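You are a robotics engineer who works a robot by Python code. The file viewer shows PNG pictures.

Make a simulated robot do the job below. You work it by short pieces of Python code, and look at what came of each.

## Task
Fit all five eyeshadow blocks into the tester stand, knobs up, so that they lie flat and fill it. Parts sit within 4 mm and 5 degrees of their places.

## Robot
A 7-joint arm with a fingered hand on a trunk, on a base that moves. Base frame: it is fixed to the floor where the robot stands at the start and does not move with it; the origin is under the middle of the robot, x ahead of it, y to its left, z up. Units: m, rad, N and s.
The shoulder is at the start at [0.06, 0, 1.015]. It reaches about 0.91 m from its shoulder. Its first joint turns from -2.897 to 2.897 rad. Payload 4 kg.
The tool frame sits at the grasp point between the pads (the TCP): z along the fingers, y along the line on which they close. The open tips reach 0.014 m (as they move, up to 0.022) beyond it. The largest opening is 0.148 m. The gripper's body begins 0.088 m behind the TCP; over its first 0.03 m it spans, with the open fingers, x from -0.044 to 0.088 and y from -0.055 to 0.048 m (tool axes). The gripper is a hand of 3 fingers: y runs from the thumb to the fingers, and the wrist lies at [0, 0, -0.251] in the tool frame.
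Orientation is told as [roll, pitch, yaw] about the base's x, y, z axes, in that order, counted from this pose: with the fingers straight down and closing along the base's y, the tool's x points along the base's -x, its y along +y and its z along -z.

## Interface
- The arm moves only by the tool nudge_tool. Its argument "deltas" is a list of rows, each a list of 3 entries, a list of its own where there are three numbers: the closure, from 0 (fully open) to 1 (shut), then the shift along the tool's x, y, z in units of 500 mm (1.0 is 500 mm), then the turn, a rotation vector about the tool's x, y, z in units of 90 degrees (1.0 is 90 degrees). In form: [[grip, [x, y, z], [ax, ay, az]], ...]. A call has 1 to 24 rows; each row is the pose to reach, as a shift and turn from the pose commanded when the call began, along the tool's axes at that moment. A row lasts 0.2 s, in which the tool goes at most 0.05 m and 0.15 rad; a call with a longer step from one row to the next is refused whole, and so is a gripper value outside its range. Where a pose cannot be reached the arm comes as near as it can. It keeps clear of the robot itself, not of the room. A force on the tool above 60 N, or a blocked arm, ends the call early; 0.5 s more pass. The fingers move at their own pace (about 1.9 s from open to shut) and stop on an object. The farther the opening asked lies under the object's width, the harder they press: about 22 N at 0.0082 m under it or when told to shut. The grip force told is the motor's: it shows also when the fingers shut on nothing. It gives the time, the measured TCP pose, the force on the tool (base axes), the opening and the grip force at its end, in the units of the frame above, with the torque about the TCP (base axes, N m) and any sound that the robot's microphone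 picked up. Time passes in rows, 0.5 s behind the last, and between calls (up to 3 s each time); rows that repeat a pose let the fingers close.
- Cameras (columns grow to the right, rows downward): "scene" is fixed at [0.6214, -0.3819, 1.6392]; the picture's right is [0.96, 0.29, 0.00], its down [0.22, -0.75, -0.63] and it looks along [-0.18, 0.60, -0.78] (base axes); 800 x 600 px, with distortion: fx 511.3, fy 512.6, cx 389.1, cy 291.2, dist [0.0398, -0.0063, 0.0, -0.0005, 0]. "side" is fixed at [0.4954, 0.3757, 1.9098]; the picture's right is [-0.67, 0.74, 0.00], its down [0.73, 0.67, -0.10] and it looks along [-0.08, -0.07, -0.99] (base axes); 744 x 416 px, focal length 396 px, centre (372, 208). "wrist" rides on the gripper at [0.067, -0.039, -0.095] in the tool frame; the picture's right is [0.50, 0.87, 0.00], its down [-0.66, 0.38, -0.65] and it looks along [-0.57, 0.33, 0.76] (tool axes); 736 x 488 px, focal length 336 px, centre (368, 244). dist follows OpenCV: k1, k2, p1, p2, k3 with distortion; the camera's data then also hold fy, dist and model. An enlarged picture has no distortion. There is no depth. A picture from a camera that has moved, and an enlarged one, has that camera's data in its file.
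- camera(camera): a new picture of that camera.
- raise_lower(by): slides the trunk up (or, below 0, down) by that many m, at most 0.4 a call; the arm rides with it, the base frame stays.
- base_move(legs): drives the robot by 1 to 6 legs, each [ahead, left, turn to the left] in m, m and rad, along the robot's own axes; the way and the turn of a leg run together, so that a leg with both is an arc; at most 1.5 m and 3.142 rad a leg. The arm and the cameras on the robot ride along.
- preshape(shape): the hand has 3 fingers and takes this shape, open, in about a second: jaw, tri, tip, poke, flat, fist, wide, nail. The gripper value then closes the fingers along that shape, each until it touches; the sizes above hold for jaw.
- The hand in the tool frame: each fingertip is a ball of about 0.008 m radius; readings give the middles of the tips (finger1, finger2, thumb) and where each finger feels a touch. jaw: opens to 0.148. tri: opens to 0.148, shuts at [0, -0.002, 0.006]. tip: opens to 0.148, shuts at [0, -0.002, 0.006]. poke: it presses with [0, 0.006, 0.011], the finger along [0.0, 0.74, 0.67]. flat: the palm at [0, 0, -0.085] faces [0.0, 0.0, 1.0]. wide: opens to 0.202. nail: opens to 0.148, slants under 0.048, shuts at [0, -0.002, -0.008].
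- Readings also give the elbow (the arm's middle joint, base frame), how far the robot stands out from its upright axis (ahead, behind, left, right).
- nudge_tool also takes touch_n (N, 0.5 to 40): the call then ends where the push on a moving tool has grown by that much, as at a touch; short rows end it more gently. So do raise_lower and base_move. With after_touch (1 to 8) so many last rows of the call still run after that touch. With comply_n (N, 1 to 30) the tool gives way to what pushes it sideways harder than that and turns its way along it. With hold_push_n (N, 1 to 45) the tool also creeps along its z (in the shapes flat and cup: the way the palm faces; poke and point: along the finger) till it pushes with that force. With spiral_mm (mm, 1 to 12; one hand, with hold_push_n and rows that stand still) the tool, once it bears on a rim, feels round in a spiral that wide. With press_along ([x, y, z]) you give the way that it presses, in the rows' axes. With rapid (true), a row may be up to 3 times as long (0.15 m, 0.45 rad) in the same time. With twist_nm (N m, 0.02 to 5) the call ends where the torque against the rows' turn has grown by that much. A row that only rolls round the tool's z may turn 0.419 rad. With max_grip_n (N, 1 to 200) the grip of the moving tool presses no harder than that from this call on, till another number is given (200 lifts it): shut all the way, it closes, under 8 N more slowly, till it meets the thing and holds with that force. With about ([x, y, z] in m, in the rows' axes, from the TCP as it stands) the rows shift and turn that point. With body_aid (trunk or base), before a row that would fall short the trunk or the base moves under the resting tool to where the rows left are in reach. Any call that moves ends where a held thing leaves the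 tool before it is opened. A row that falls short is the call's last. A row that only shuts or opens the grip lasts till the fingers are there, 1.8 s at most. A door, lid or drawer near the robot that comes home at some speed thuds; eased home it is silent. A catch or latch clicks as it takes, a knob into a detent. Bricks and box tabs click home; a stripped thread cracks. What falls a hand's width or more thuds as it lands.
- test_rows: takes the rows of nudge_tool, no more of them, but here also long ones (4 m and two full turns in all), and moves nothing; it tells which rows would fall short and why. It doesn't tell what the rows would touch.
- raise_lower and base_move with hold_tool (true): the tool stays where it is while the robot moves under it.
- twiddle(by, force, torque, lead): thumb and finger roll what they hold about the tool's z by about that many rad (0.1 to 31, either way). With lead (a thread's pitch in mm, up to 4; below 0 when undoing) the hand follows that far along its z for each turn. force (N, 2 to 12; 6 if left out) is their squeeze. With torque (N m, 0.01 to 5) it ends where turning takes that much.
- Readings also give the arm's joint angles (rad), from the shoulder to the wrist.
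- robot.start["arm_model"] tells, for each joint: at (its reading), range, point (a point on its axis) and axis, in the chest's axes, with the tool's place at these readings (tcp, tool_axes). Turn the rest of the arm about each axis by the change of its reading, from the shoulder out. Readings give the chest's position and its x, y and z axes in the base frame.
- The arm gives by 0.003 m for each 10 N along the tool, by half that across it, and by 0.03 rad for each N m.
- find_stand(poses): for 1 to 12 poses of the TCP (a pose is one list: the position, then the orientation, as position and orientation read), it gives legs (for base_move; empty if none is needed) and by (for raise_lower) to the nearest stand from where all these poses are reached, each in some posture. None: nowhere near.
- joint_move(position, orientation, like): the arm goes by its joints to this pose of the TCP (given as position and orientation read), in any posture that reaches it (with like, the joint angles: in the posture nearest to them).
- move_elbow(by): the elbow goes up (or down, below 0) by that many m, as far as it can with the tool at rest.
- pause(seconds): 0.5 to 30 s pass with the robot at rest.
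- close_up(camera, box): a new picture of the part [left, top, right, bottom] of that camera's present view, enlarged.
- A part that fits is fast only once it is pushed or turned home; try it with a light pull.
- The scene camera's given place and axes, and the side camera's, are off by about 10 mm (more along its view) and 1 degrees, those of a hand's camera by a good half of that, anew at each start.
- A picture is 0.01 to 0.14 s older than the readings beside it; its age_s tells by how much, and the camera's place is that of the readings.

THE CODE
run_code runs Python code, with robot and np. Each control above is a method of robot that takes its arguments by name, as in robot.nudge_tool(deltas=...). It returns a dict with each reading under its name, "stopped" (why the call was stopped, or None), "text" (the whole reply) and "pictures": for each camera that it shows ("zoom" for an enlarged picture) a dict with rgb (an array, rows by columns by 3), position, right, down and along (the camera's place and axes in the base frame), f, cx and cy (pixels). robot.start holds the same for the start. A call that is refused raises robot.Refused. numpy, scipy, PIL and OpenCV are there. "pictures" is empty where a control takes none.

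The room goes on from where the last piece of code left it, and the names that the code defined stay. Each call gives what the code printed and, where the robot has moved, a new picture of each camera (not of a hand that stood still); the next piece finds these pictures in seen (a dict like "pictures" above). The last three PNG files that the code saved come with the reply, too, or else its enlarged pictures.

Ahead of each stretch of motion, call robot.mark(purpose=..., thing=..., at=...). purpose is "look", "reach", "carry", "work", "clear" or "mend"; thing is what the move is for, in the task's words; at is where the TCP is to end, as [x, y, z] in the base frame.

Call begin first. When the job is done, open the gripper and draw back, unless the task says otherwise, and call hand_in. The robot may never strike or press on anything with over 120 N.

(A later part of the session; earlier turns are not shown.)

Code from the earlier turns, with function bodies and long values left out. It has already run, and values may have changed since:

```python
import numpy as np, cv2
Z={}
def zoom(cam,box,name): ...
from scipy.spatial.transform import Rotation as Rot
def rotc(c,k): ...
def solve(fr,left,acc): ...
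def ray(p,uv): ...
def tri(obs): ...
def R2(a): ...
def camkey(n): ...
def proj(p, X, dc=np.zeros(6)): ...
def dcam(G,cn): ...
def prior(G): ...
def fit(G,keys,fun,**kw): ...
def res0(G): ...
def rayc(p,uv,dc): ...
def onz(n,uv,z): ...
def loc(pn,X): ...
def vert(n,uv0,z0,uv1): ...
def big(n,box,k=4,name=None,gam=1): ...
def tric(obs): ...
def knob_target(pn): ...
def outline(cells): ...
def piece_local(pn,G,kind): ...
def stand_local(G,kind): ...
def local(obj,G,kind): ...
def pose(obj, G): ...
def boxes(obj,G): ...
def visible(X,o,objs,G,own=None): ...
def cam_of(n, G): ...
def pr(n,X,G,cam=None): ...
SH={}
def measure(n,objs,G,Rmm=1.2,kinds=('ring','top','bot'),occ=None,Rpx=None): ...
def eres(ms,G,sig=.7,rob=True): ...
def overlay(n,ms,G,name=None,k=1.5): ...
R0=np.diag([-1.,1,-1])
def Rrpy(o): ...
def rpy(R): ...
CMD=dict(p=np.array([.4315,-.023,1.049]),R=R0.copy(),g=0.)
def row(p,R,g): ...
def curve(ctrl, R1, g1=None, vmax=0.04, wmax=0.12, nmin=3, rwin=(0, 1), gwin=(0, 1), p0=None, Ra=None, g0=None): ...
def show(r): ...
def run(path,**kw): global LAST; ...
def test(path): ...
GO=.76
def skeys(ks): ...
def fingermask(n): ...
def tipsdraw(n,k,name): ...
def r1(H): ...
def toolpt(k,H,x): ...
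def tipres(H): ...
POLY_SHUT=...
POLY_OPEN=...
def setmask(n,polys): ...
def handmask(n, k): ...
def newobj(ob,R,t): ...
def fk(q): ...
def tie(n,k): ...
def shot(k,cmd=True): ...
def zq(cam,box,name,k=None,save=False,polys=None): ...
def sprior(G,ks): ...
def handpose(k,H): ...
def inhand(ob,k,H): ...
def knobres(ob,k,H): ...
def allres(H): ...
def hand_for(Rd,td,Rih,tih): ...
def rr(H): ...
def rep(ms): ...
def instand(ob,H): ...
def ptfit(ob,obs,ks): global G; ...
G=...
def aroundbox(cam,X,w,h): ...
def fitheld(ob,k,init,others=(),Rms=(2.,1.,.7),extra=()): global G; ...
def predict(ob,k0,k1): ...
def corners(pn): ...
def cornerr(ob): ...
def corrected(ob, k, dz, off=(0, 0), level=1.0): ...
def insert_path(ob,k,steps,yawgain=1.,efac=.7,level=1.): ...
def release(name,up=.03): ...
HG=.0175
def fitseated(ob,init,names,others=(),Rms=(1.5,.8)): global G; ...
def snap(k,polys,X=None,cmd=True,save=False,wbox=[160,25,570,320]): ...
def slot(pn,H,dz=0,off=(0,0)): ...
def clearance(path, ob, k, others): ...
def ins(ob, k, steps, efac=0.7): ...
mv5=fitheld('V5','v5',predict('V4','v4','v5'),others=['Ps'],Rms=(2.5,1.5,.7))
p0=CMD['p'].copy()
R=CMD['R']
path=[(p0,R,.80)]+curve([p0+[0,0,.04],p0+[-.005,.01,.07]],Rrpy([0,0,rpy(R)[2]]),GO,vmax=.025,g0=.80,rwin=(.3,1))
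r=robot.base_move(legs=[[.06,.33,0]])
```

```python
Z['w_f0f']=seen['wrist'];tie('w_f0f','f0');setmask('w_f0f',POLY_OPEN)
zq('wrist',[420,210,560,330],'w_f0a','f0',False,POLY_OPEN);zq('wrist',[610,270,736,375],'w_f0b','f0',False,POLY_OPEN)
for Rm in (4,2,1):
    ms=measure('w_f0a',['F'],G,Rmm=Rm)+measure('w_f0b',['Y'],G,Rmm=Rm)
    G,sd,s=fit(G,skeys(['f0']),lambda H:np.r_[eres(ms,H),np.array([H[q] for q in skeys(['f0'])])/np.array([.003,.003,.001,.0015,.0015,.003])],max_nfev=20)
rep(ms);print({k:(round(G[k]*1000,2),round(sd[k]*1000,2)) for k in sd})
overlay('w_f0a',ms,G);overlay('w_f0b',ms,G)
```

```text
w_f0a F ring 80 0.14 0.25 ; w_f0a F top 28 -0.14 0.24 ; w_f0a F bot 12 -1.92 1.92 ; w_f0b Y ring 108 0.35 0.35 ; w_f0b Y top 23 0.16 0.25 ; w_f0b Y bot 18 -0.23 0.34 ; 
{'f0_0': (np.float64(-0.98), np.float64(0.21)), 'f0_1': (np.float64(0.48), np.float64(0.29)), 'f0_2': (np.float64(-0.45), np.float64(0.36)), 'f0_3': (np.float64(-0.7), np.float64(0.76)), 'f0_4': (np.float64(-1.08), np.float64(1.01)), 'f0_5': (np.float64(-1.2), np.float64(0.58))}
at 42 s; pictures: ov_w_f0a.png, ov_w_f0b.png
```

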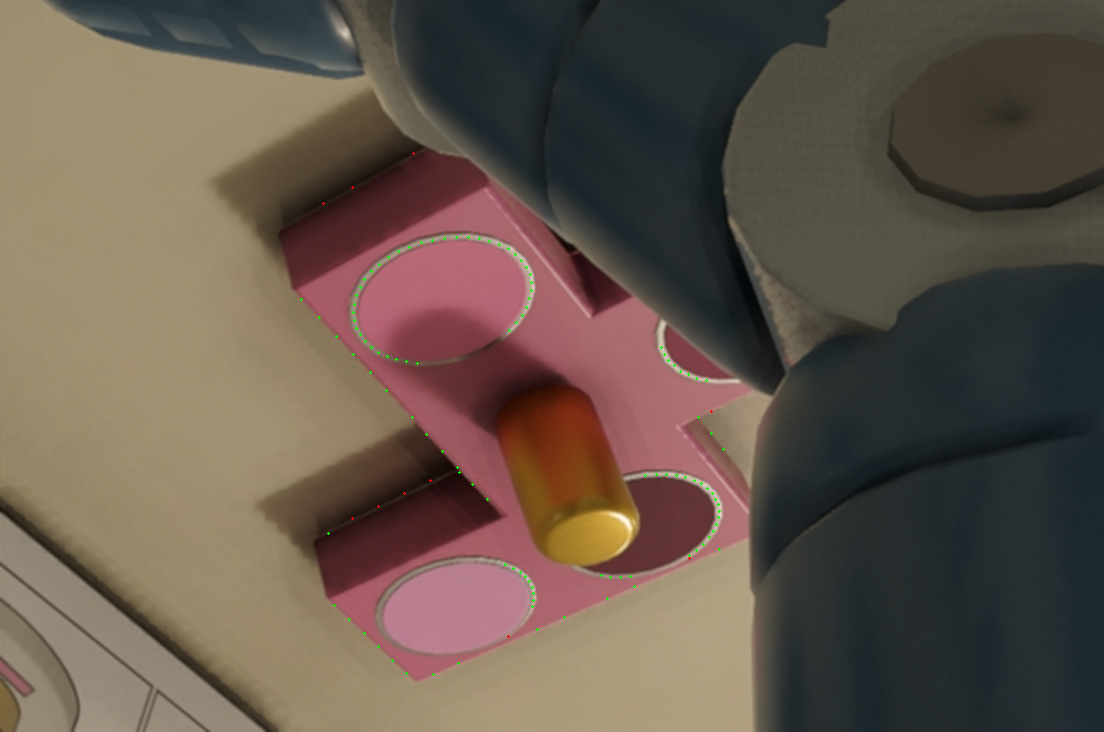

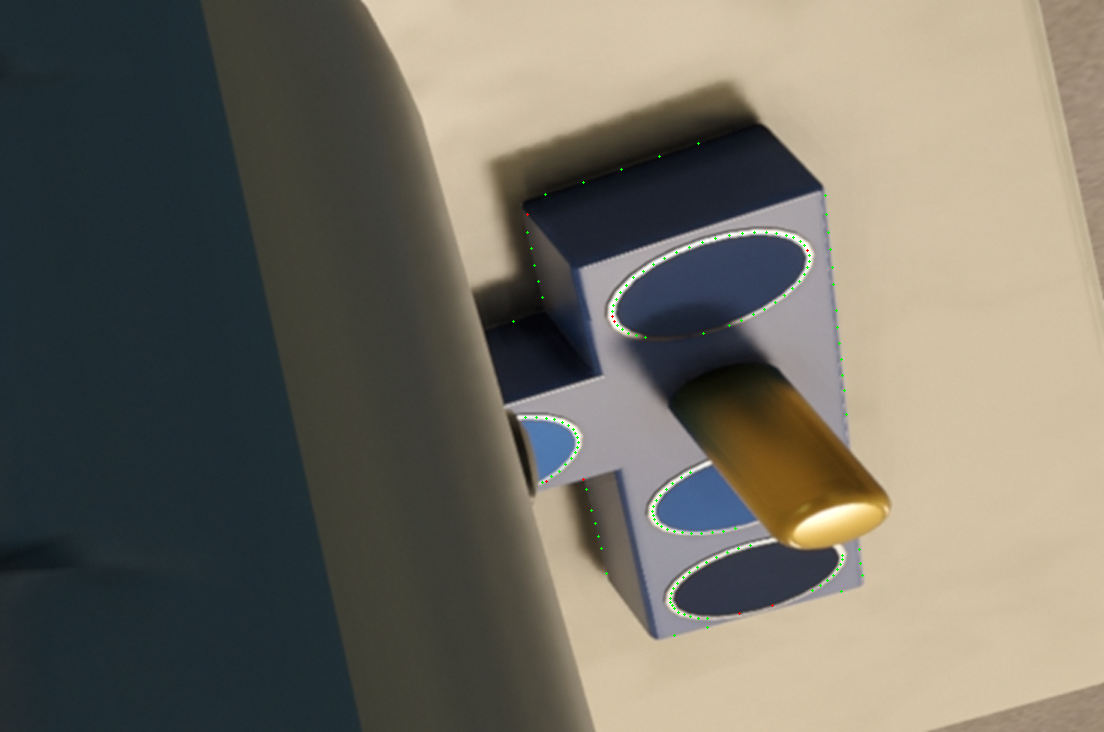

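```python
Rm_,tm_=handpose('f0',G);CMD.update(p=tm_+[0,0,-.0003],R=Rrpy([0,.001,.507]))
KOFF=np.array([-.0004,.0025,0])
def fetch(pn,yaw,name,via,force=11):
    Rg=Rrpy([0,0,yaw]);tgt=np.array([G[pn+'x'],G[pn+'y'],G['zb']+HG-.0005])-Rg@KOFF
    path=curve(via+[tgt+[0,0,.085],tgt+[0,0,.045],tgt],Rg,GO,vmax=.04,wmax=.135,rwin=(0,.85))
    print(len(path),np.array([q[0] for q in path]).round(3).tolist())
    t=robot.test_rows(deltas=[row(*q) for q in path])['text'];print(t);assert 'every row is in reach' in t
    robot.mark(purpose='reach',thing=name,at=tgt.tolist())
    path+=[(tgt,Rg,g) for g in (GO,1.,1.,1.)]
    return run(path,max_grip_n=force)
r=fetch('Y',.45,'blue eyeshadow block',[np.array([.54,.43,.93])]);print(r['text'])
snap('y1',POLY_SHUT,wbox=[140,60,570,350])
my1=fitheld('Y1','y1',pose('Y',G),Rms=(3,1.5,.7))
overlay('w_y1',my1,G);overlay('s_y1',my1,G)
```

```text
15 [[0.602, 0.307, 0.919], [0.596, 0.319, 0.92], [0.586, 0.339, 0.921], [0.572, 0.367, 0.922], [0.555, 0.401, 0.922], [0.537, 0.437, 0.92], [0.52, 0.473, 0.918], [0.503, 0.508, 0.914], [0.485, 0.544, 0.908], [0.468, 0.579, 0.9], [0.453, 0.611, 0.886], [0.442, 0.633, 0.867], [0.439, 0.64, 0.847], [0.438, 0.641, 0.834], [0.438, 0.641, 0.829]]
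every row is in reach
fingertips at the last pose, as now bent (base frame): [[0.413, 0.643, 0.824], [0.453, 0.662, 0.824], [0.45, 0.618, 0.824]]
stopped None | pos [0.4399, 0.64, 0.8279] ori [0.003, 0.003, 0.448] | F [0.2, -0.5, 0.5] T [0.0, 0.0, 0.0] | open 0.0081 grip 11.1
   meas-cmd mm [ 1.6 -0.9 -1.2] mrad [ 1.4  4.  -2. ] tips [[0.0108, 0.0059, 0.0056], [-0.0117, 0.0075, 0.0056], [0.0001, -0.0088, 0.0044]]
clock: 47.2
position: [0.4399, 0.64, 0.8279]
orientation: [0.003, 0.003, 0.448]
contact_force: [0.2, -0.5, 0.5]
mean force: [0.06, -0.1, 0.16]
torque: [0.0, 0.0, 0.0]
opening: 0.0081
grasp_force: 11.1
shape: jaw
fingertips: [[0.0108, 0.0059, 0.0056], [-0.0117, 0.0075, 0.0056], [0.0001, -0.0088, 0.0044]]
touch: [[0.0063, 0.0051, 0.0059], [-0.0064, 0.005, 0.006], [-0.0002, -0.0042, 0.0053]]
joint angles: [-0.541, 0.529, 0.288, 1.874, -0.201, 0.768, -1.087]
elbow: [0.2825, 0.4429, 1.2861]
joints allow a turn about the tool's z of: [5.061, -2.618]
trunk travel left (down, up): [-0.45, 0.14]
robot x, y, heading: [0.0568, 0.3281, 0.002]
stands out: [0.435, 0.316, 0.368, 0.314]
chest position: [0.0596, 0.3306, 1.015]
chest axes: [[1.0, -0.003, -0.0001], [0.003, 1.0, -0.0002], [0.0001, 0.0002, 1.0]]
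w_y1 Y1 ring 111 -0.09 0.21 ; w_y1 Y1 top 21 0.22 0.26 ; w_y1 Y1 bot 16 0.37 0.4 ; s_y1 Y1 ring 102 -0.01 0.2 ; s_y1 Y1 top 18 -0.44 0.74 ; s_y1 Y1 bot 13 -0.06 0.64 ; d_y1 Y1 ring 44 -0.05 0.29 ; d_y1 Y1 top 5 -0.79 0.79 ; d_y1 Y1 bot 9 0.05 0.15 ; 
Y1 in stand [-44.33 592.44 -14.35] [-0.0124 -0.0051 -0.135 ] sd [np.float64(0.09), np.float64(0.18), np.float64(0.19), np.float64(1.72), np.float64(2.74), np.float64(4.44)]
in hand [-0.14  2.69 15.24] [-0.0144 -0.0092 -0.4184] hand off [-0.17 -1.23 -1.32  1.9   4.17 -1.8 ]
at 47 s; pictures: scene, wrist, side, ov_w_y1.png, ov_s_y1.png
```

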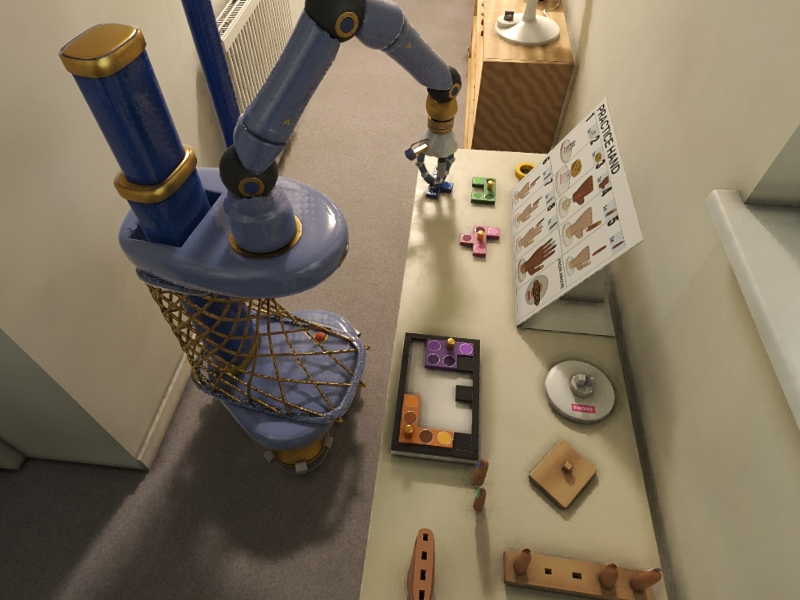

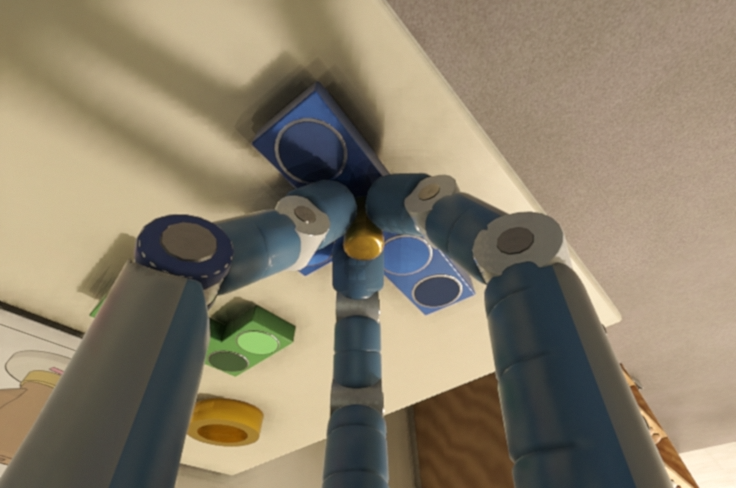

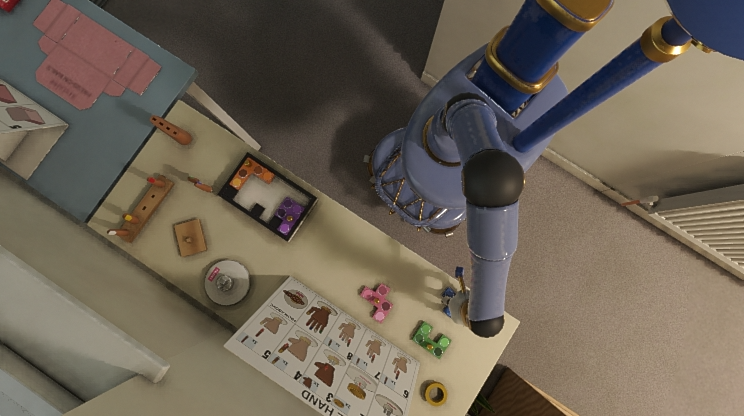

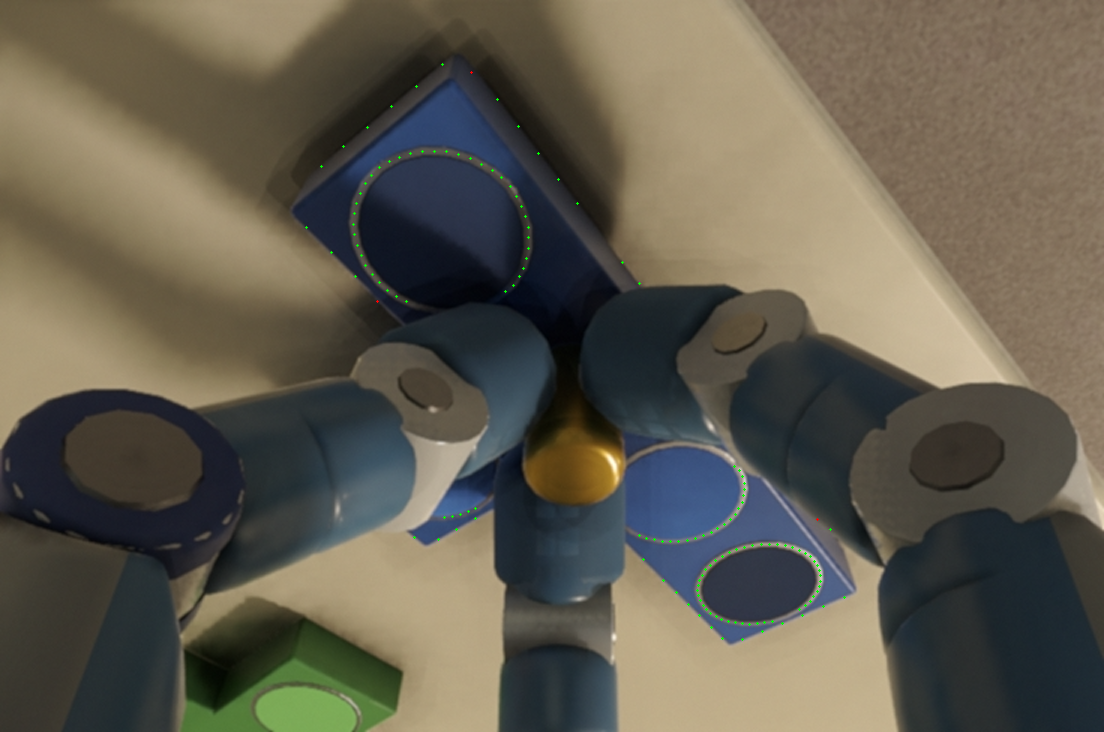

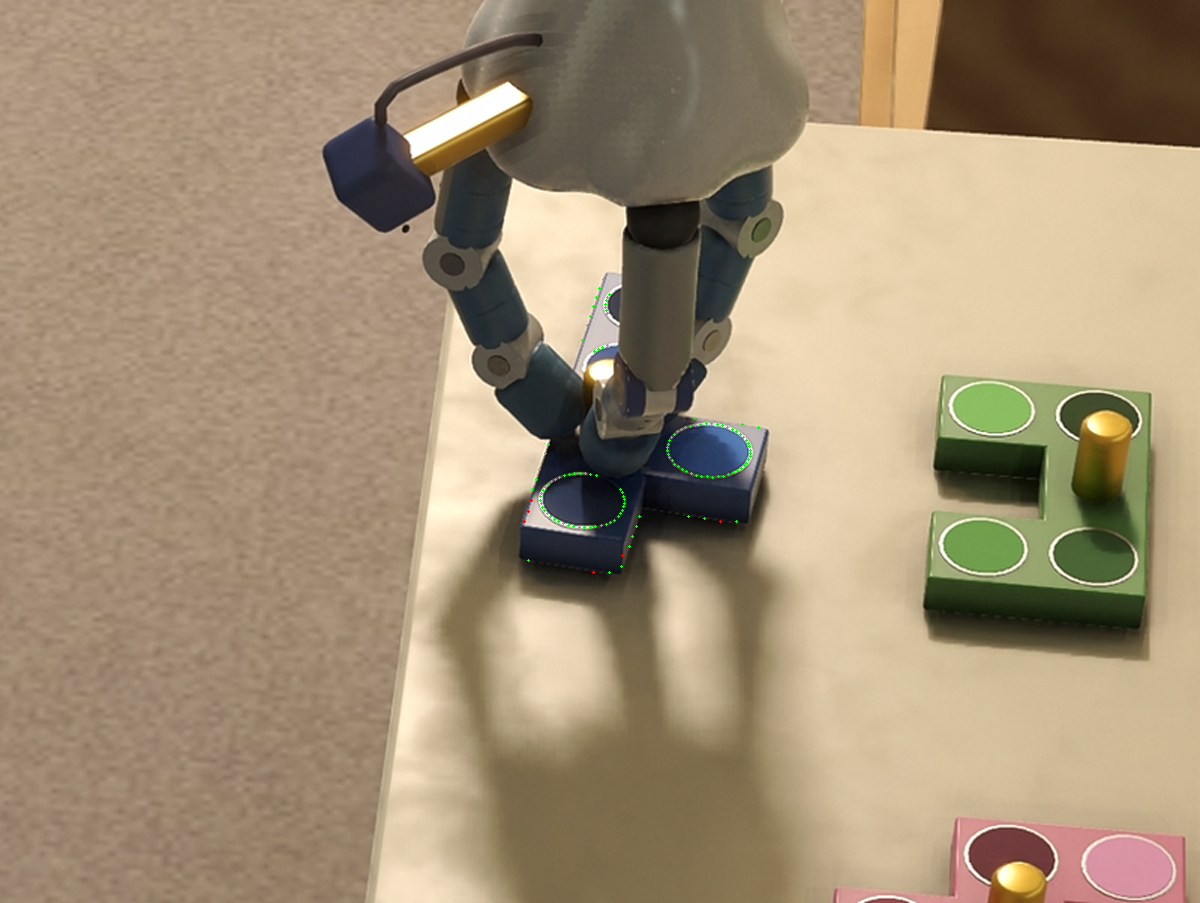

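```python
def carry(ob,k,name,via,droop,dz=.018,off=(0,0),others=(),force=None,vmax=.036,rwin=(.15,.85)):
    Rih,tih=inhand(ob,k,G);yaw=Rot.from_matrix(R0@Rih).as_euler('xyz')[2]
    Rih=R0@Rot.from_euler('xyz',[droop[0],droop[1],yaw]).as_matrix()
    Rh,th=hand_for(*slot(ob[0],G,dz,off),Rih,tih);p0=CMD['p'].copy()
    path=curve([p0+[0,0,.05],p0+[0,-.03,.09]]+via+[th+[0,.03,.06],th+[0,0,.03],th],Rh,1.,vmax=vmax,wmax=.11,rwin=rwin)
    print(len(path),th,rpy(Rh),np.array([q[0] for q in path]).round(3).tolist());clearance(path,ob,k,others)
    t=robot.test_rows(deltas=[row(*q) for q in path])['text'];print(t);assert 'every row is in reach' in t
    return path,th
path,th=carry('Y1','y1','blue eyeshadow block',[np.array([.48,.36,.92])],(-.025,.005),off=(.0004,0),others=['Ps','Vs','F','U'],vmax=.04)
assert len(path)<=24
robot.mark(purpose='carry',thing='blue eyeshadow block',at=(th-[0,0,.018]).tolist())
r=run(path,max_grip_n=8)
snap('y2',POLY_SHUT,wbox=[140,30,570,350])
my2=fitheld('Y2','y2',predict('Y1','y1','y2'),others=['Ps','Vs'],Rms=(3,2,1,.7));cornerr('Y2')
overlay('w_y2',my2,G);overlay('s_y2',my2,G);overlay('d_y2',my2,G)
```

```text
22 [0.53037148 0.08465527 0.86326628] [ 0.02081359 -0.01472483  0.58301418] [[0.438, 0.641, 0.832], [0.438, 0.64, 0.841], [0.439, 0.635, 0.855], [0.441, 0.62, 0.87], [0.444, 0.596, 0.882], [0.449, 0.565, 0.892], [0.455, 0.527, 0.899], [0.461, 0.488, 0.904], [0.468, 0.449, 0.908], [0.475, 0.41, 0.91], [0.481, 0.37, 0.912], [0.488, 0.331, 0.912], [0.495, 0.292, 0.912], [0.502, 0.253, 0.911], [0.509, 0.214, 0.909], [0.516, 0.176, 0.905], [0.521, 0.143, 0.9], [0.526, 0.117, 0.893], [0.529, 0.098, 0.885], [0.53, 0.087, 0.875], [0.53, 0.085, 0.866], [0.53, 0.085, 0.863]]
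[(0.804, 9.0), (0.813, 9.0), (0.827, 9.0), (0.842, 9.0), (0.854, 9.0), (0.864, 9.0), (0.872, 9.0), (0.877, 9.0), (0.881, 9.0), (0.883, 9.0), (0.885, 9.0), (0.886, 9.0), (0.885, 9.0), (0.884, 9.0), (0.882, 9.0), (0.878, 9.0), (0.873, 0.021), (0.866, 0.015), (0.858, 9.0), (0.848, 9.0), (0.839, 9.0), (0.836, 9.0)]
every row is in reach
fingertips at the last pose, as now bent (base frame): [[0.518, 0.083, 0.859], [0.537, 0.097, 0.859], [0.536, 0.077, 0.859]]
stopped None | pos [0.5305, 0.0846, 0.8638] ori [0.02, -0.011, 0.586] | F [0.3, -1.1, -0.1] T [-0.03, 0.03, -0.02] | open 0.0077 grip 7.6
   meas-cmd mm [ 0.1 -0.1  0.5] mrad [-2.7  2.7  3. ] tips [[0.0119, 0.007, 0.0058], [-0.0117, 0.0075, 0.0056], [0.0001, -0.0088, 0.0044]]
w_y2 Y2 ring 112 -0.07 0.16 ; w_y2 Y2 top 21 0.15 0.57 ; w_y2 Y2 bot 15 -0.04 0.1 ; w_y2 s top 31 0.13 0.17 ; w_y2 s bot 19 -0.16 0.16 ; w_y2 Ps ring 46 -0.07 0.15 ; w_y2 Ps top 16 -0.89 0.89 ; w_y2 Vs ring 33 -0.22 0.27 ; w_y2 Vs top 12 -0.83 0.83 ; s_y2 Y2 ring 62 -0.05 0.2 ; s_y2 Y2 top 15 -0.99 1.41 ; s_y2 Y2 bot 9 0.05 0.1 ; s_y2 s top 64 0.06 0.15 ; s_y2 s bot 13 -0.4 0.4 ; s_y2 Ps ring 116 -0.07 0.19 ; s_y2 Ps top 20 -0.17 0.22 ; s_y2 Ps bot 1 -0.91 0.91 ; s_y2 Vs ring 73 -0.08 0.19 ; s_y2 Vs top 15 -0.36 0.37 ; d_y2 Y2 ring 104 -0.2 0.21 ; d_y2 Y2 top 14 -0.99 0.99 ; d_y2 Y2 bot 7 -0.33 0.33 ; d_y2 s top 66 0.33 0.34 ; d_y2 s bot 33 -0.03 0.04 ; d_y2 Ps ring 135 -0.26 0.26 ; d_y2 Ps top 16 0.07 0.11 ; d_y2 Vs ring 31 -0.18 0.28 ; d_y2 Vs top 12 -0.1 0.47 ; d_y2 Vs bot 6 0.4 0.4 ; w_y2f s top 41 0.16 0.28 ; w_y2f s bot 31 -0.13 0.2 ; w_y2f Ps ring 32 -0.13 0.16 ; w_y2f Ps top 16 -0.75 0.75 ; w_y2f Vs ring 64 -0.0 0.2 ; w_y2f Vs top 14 -0.47 0.47 ; w_y2f Vs bot 6 -0.34 0.34 ; 
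Y2 in stand [-44.96  29.34  21.59] [-0.0206 -0.0074  0.0097] sd [np.float64(0.05), np.float64(0.08), np.float64(0.14), np.float64(1.32), np.float64(2.38), np.float64(4.91)]
in hand [ 0.06  2.59 15.6 ] [-0.0447 -0.0048 -0.4118] hand off [-0.08 -0.5   0.75 -1.27  2.41  3.3 ]
Y2 corner offsets from seat (mm): [(-0.6, -1.0, 16.8), (-0.6, -0.8, 17.0), (0.3, -0.5, 19.0), (-0.0, -0.5, 18.4), (0.6, -1.0, 19.2), (0.6, -0.7, 19.4)]
at 52 s; pictures: scene, wrist, side, ov_w_y2.png, ov_s_y2.png, ov_d_y2.png
```

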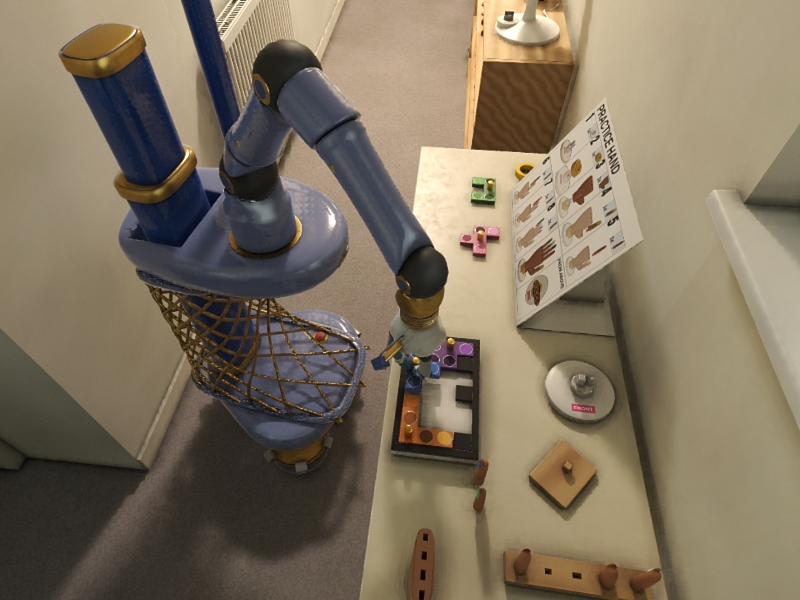

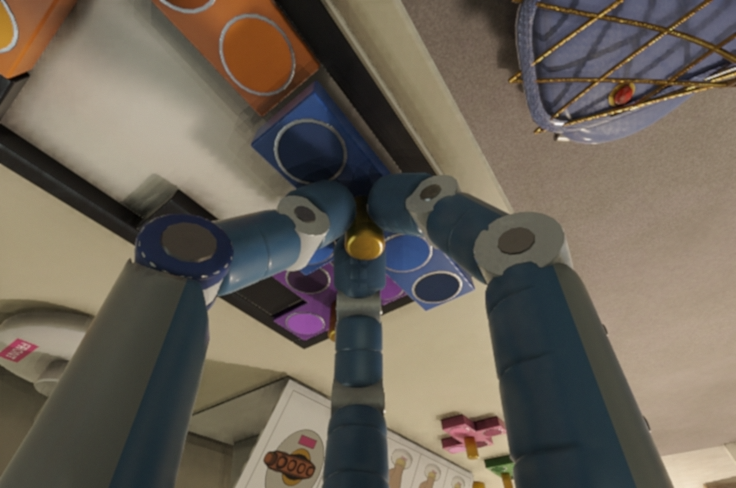

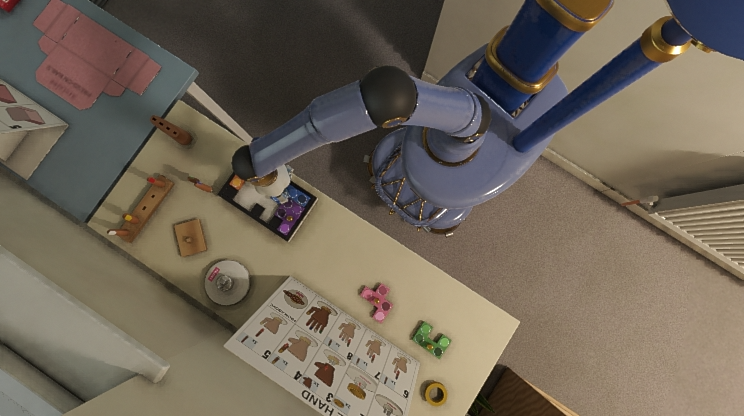

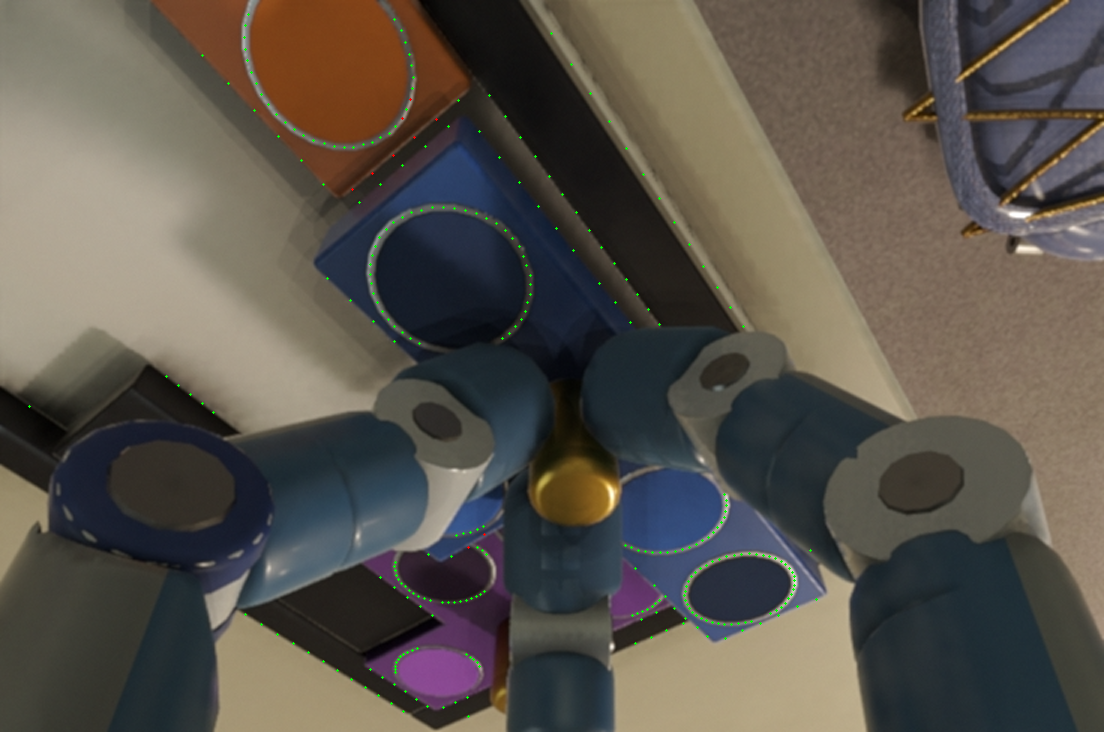

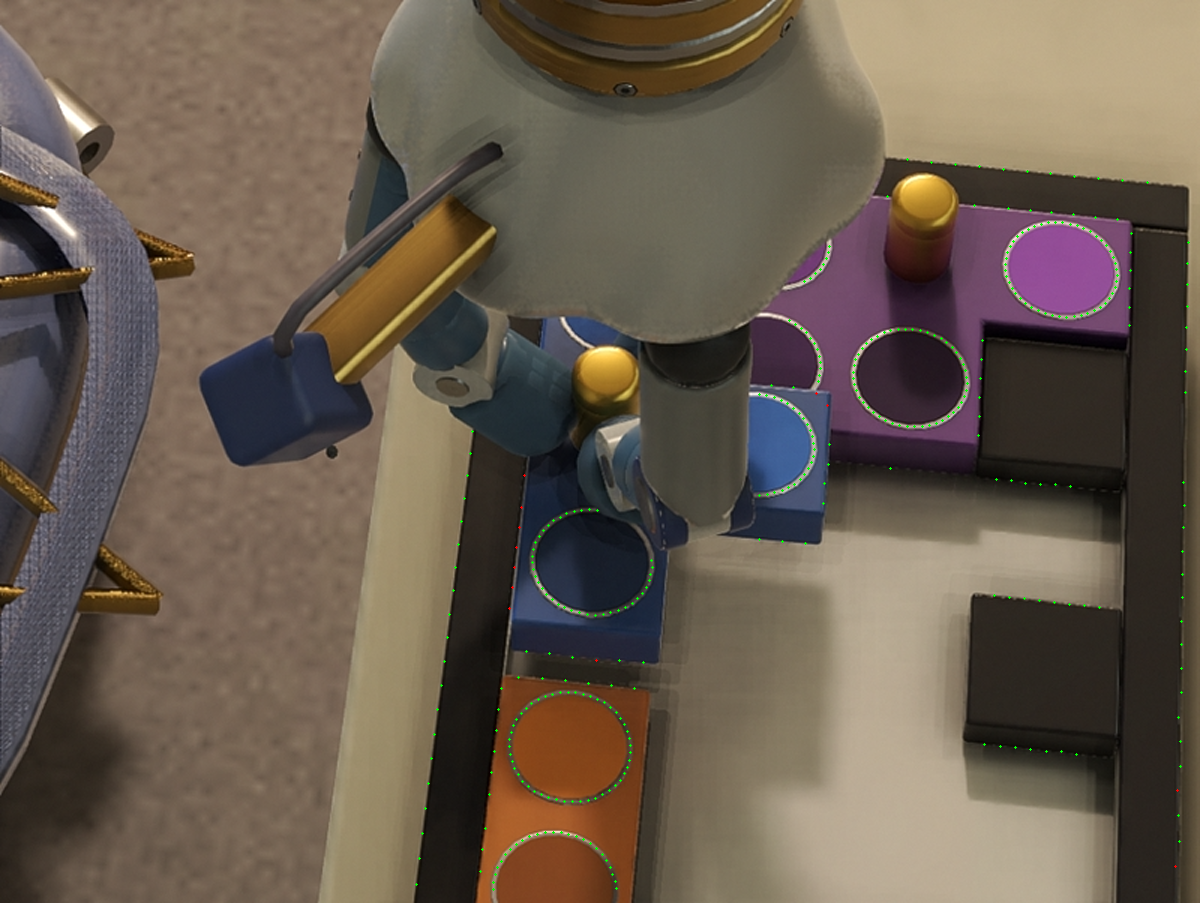

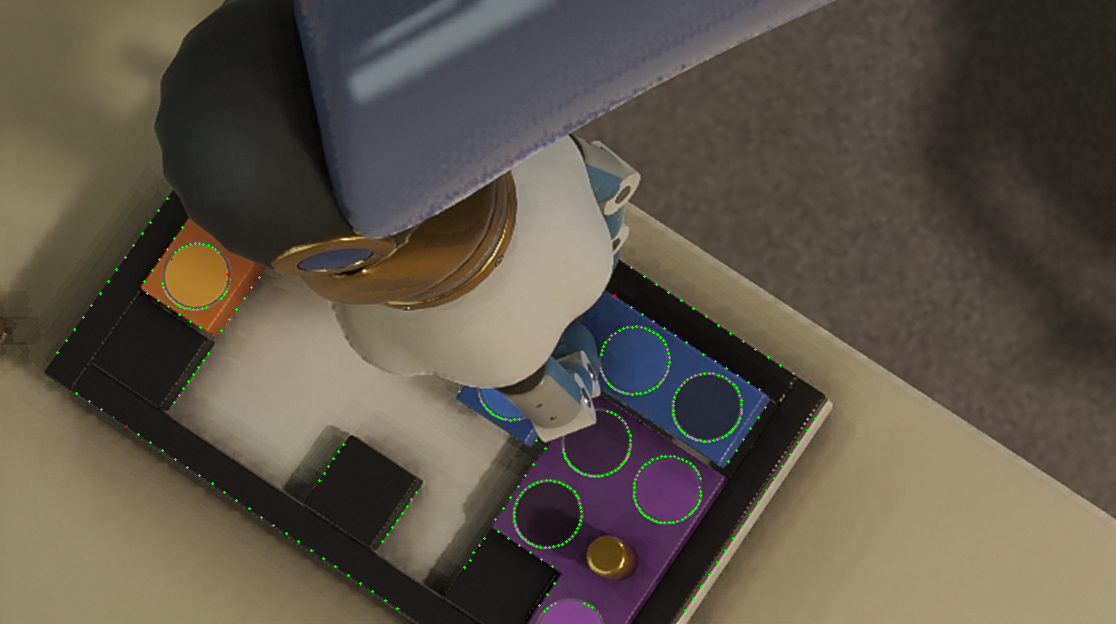

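```python
Rs,_=pose('s',G)
def shift(steps):
    # pure shifts in the stand's axes (mm) with an optional turn (rad, stand axes) about the TCP
    out=[]
    for s in steps:
        rv=Rs@np.array(s[3:6]) if len(s)>3 else np.zeros(3)
        out.append((CMD['p']+Rs@np.array(s[:3])/1000,Rot.from_rotvec(rv).as_matrix()@CMD['R'],1.))
    return out
r=run(shift([(.3,.2,-1,.002,0,-.001),(.6,.4,-2.5,.005,0,-.002),(.7,.45,-3.5,.007,0,-.003)]))
snap('y3',POLY_SHUT,wbox=[140,30,570,350])
my3=fitheld('Y3','y3',predict('Y2','y2','y3'),others=['Ps','Vs'],Rms=(2,1,.7));cornerr('Y3')
overlay('w_y3',my3,G)
```

```text
stopped None | pos [0.5305, 0.0837, 0.8612] ori [0.028, -0.012, 0.577] | F [0.1, -0.1, -1.0] T [-0.02, 0.05, -0.01] | open 0.0077 grip 8.0
   meas-cmd mm [-0.5 -1.5  1.4] mrad [-2.4  5.1 -2.9] tips [[0.0119, 0.007, 0.0058], [-0.0117, 0.0075, 0.0056], [0.0001, -0.0088, 0.0044]]
w_y3 Y3 ring 111 -0.15 0.15 ; w_y3 Y3 top 21 0.23 0.56 ; w_y3 Y3 bot 13 -0.05 0.13 ; w_y3 s top 29 0.12 0.18 ; w_y3 s bot 14 -0.4 0.4 ; w_y3 Ps ring 45 -0.15 0.22 ; w_y3 Ps top 18 -0.95 0.95 ; w_y3 Vs ring 33 -0.32 0.4 ; w_y3 Vs top 12 -0.39 0.77 ; s_y3 Y3 ring 63 -0.06 0.16 ; s_y3 Y3 top 11 -0.58 0.61 ; s_y3 Y3 bot 7 -0.09 0.09 ; s_y3 s top 64 0.01 0.17 ; s_y3 s bot 12 -0.27 0.27 ; s_y3 Ps ring 110 -0.03 0.21 ; s_y3 Ps top 20 -0.12 0.17 ; s_y3 Ps bot 3 0.52 0.52 ; s_y3 Vs ring 75 -0.1 0.17 ; s_y3 Vs top 16 -0.38 0.4 ; d_y3 Y3 ring 101 -0.27 0.28 ; d_y3 Y3 top 20 -0.53 0.53 ; d_y3 Y3 bot 7 -0.19 0.23 ; d_y3 s top 67 0.26 0.26 ; d_y3 s bot 33 -0.0 0.05 ; d_y3 Ps ring 144 -0.28 0.28 ; d_y3 Ps top 17 0.08 0.16 ; d_y3 Vs ring 28 -0.3 0.38 ; d_y3 Vs top 12 -0.16 0.46 ; d_y3 Vs bot 6 0.47 0.47 ; w_y3f s top 39 0.17 0.26 ; w_y3f s bot 25 -0.09 0.15 ; w_y3f Ps ring 38 -0.12 0.13 ; w_y3f Ps top 18 -0.77 0.77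 ; w_y3f Vs ring 53 -0.1 0.22 ; w_y3f Vs top 14 -0.36 0.58 ; w_y3f Vs bot 6 0.2 0.2 ; 
Y3 in stand [-43.5   29.71  18.14] [-0.0107 -0.0044  0.0008] sd [np.float64(0.05), np.float64(0.08), np.float64(0.14), np.float64(1.33), np.float64(2.4), np.float64(4.91)]
in hand [-0.05  2.6  15.79] [-0.0426 -0.0042 -0.4116] hand off [ 0.63 -0.66  0.96 -0.92  4.94 -2.65]
Y3 corner offsets from seat (mm): [(1.5, -0.4, 14.1), (1.5, -0.4, 14.2), (1.6, -0.4, 15.3), (1.5, -0.4, 15.0), (1.6, -0.4, 15.4), (1.6, -0.4, 15.5)]
at 53 s; pictures: scene, wrist, side, ov_w_y3.png
```

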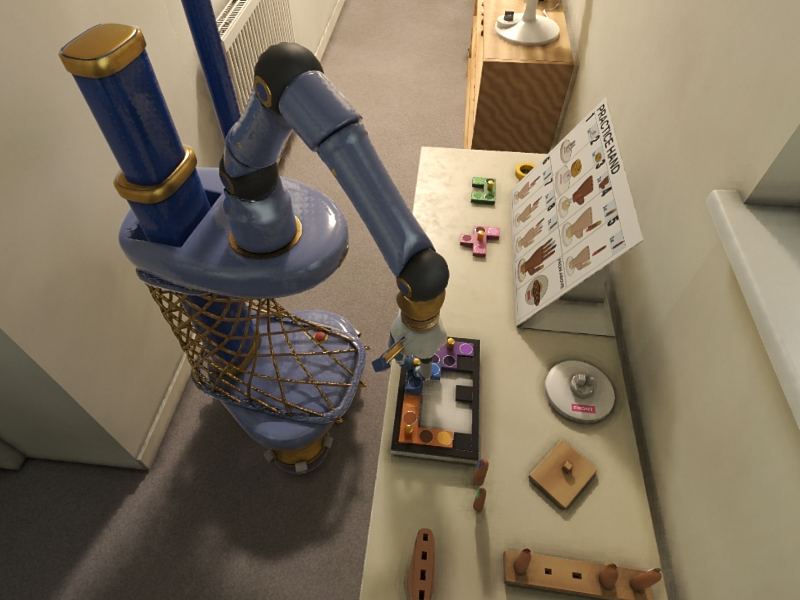

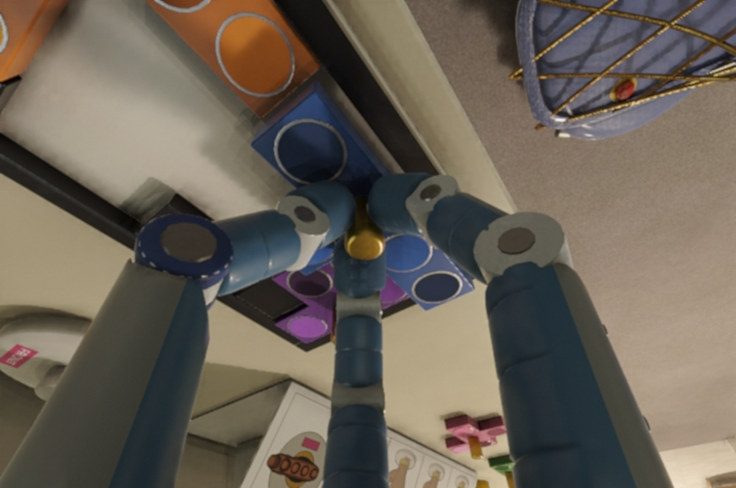

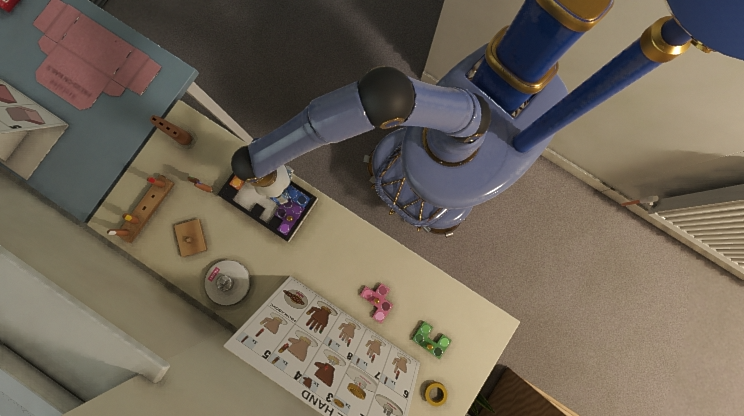

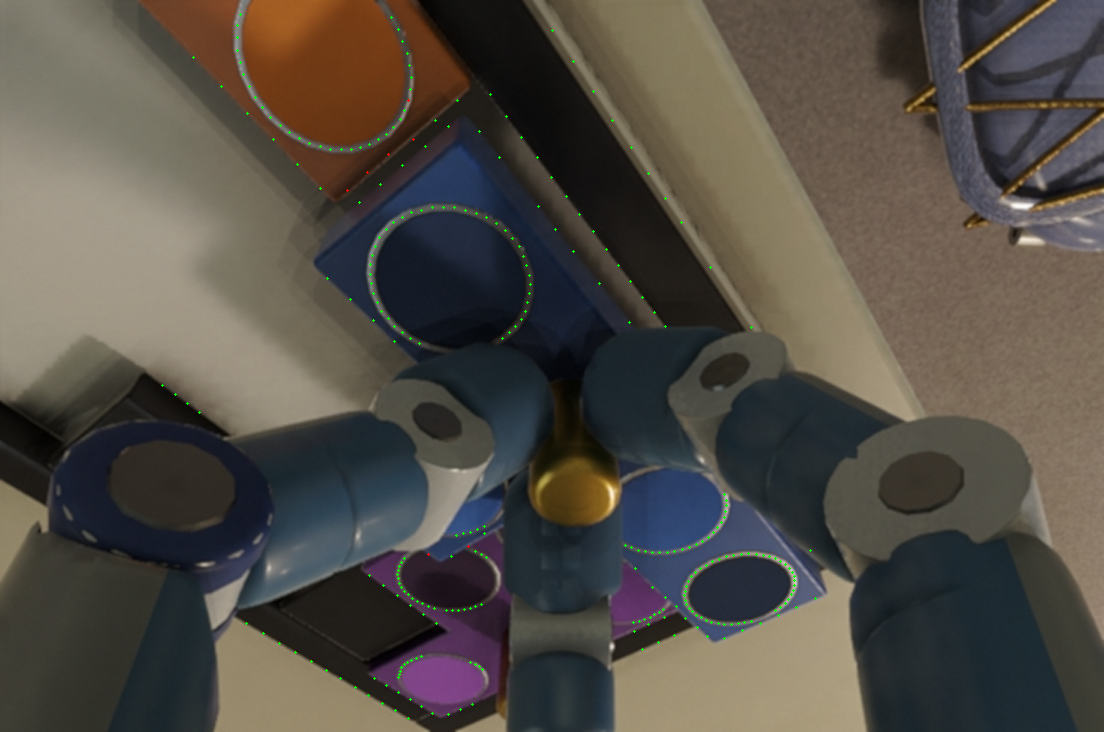

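```python
path=shift([(-.7,.05,-.5),(-1.05,.1,-1.5),(-1.05,.1,-3),(-1.05,.1,-5),(-1.05,.1,-7.5),(-1.1,.1,-10.5,.002,0,0),(-1.5,.4,-13,.006,.002,0),(-2.0,.7,-14.9,.009,.003,0)])
robot.mark(purpose='carry',thing='blue eyeshadow block',at=path[-1][0].tolist())
r=run(path,touch_n=4)
snap('y4',POLY_SHUT,wbox=[140,30,570,350])
my4=fitheld('Y4','y4',predict('Y3','y3','y4'),others=['Ps','Vs'],Rms=(2.5,1.5,.7));cornerr('Y4')
overlay('w_y4',my4,G);overlay('s_y4',my4,G)
```

```text
stopped None | pos [0.5294, 0.0852, 0.8461] ori [0.038, -0.016, 0.578] | F [1.8, 1.1, 1.0] T [-0.03, 0.0, 0.0] | open 0.008 grip 8.2
   meas-cmd mm [ 0.5 -0.4  1.2] mrad [-0.2  2.8 -1.7] tips [[0.0119, 0.007, 0.0058], [-0.0117, 0.0075, 0.0056], [0.0002, -0.0102, 0.005]]
w_y4 Y4 ring 114 -0.08 0.13 ; w_y4 Y4 top 21 -0.8 0.95 ; w_y4 s top 18 -0.09 0.09 ; w_y4 s bot 18 -0.24 0.45 ; w_y4 Ps ring 81 -0.27 0.27 ; w_y4 Ps top 10 -1.21 1.21 ; w_y4 Ps bot 2 -1.0 1.0 ; w_y4 Vs ring 40 -0.01 0.26 ; w_y4 Vs top 13 -0.08 0.18 ; s_y4 Y4 ring 61 -0.11 0.19 ; s_y4 Y4 top 11 -0.59 0.59 ; s_y4 Y4 bot 3 0.17 0.18 ; s_y4 s top 41 0.04 0.08 ; s_y4 s bot 11 0.08 0.25 ; s_y4 Ps ring 117 -0.02 0.33 ; s_y4 Ps top 21 -0.22 0.22 ; s_y4 Vs ring 83 -0.25 0.28 ; s_y4 Vs top 17 -0.3 0.3 ; d_y4 Y4 ring 102 -0.26 0.26 ; d_y4 Y4 top 14 -0.66 0.66 ; d_y4 s top 66 0.33 0.33 ; d_y4 s bot 33 0.01 0.05 ; d_y4 Ps ring 142 -0.27 0.27 ; d_y4 Ps top 17 0.09 0.15 ; d_y4 Vs ring 35 -0.09 0.55 ; d_y4 Vs top 13 -0.36 0.42 ; d_y4 Vs bot 6 0.43 0.43 ; w_y4f s top 31 -0.0 0.09 ; w_y4f s bot 28 -0.14 0.28 ; w_y4f Ps ring 80 -0.17 0.18 ; w_y4f Ps top 19 -0.84 0.84 ; w_y4f Ps bot 1 -0.69 0.69 ; w_y4f Vs ring 61 0.06 0.21 ; w_y4f Vs top 15 -0.15 0.26 ; w_y4f Vs bot 2 -0.18 0.18 ; 
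Y4 in stand [-45.73  30.59   3.52] [-0.0014 -0.0218  0.0003] sd [np.float64(0.05), np.float64(0.08), np.float64(0.14), np.float64(1.3), np.float64(2.34), np.float64(4.9)]
in hand [-0.38  2.56 15.4 ] [-0.0431 -0.0224 -0.4115] hand off [ 0.1  -0.81  0.82  0.33  2.9  -2.48]
Y4 corner offsets from seat (mm): [(-0.5, 0.6, -0.1), (-0.5, 0.6, 0.5), (-0.5, 0.6, 1.3), (-0.5, 0.6, 1.3), (-0.5, 0.6, 0.1), (-0.5, 0.6, 0.7)]
at 55 s; pictures: scene, wrist, side, ov_w_y4.png, ov_s_y4.png
```

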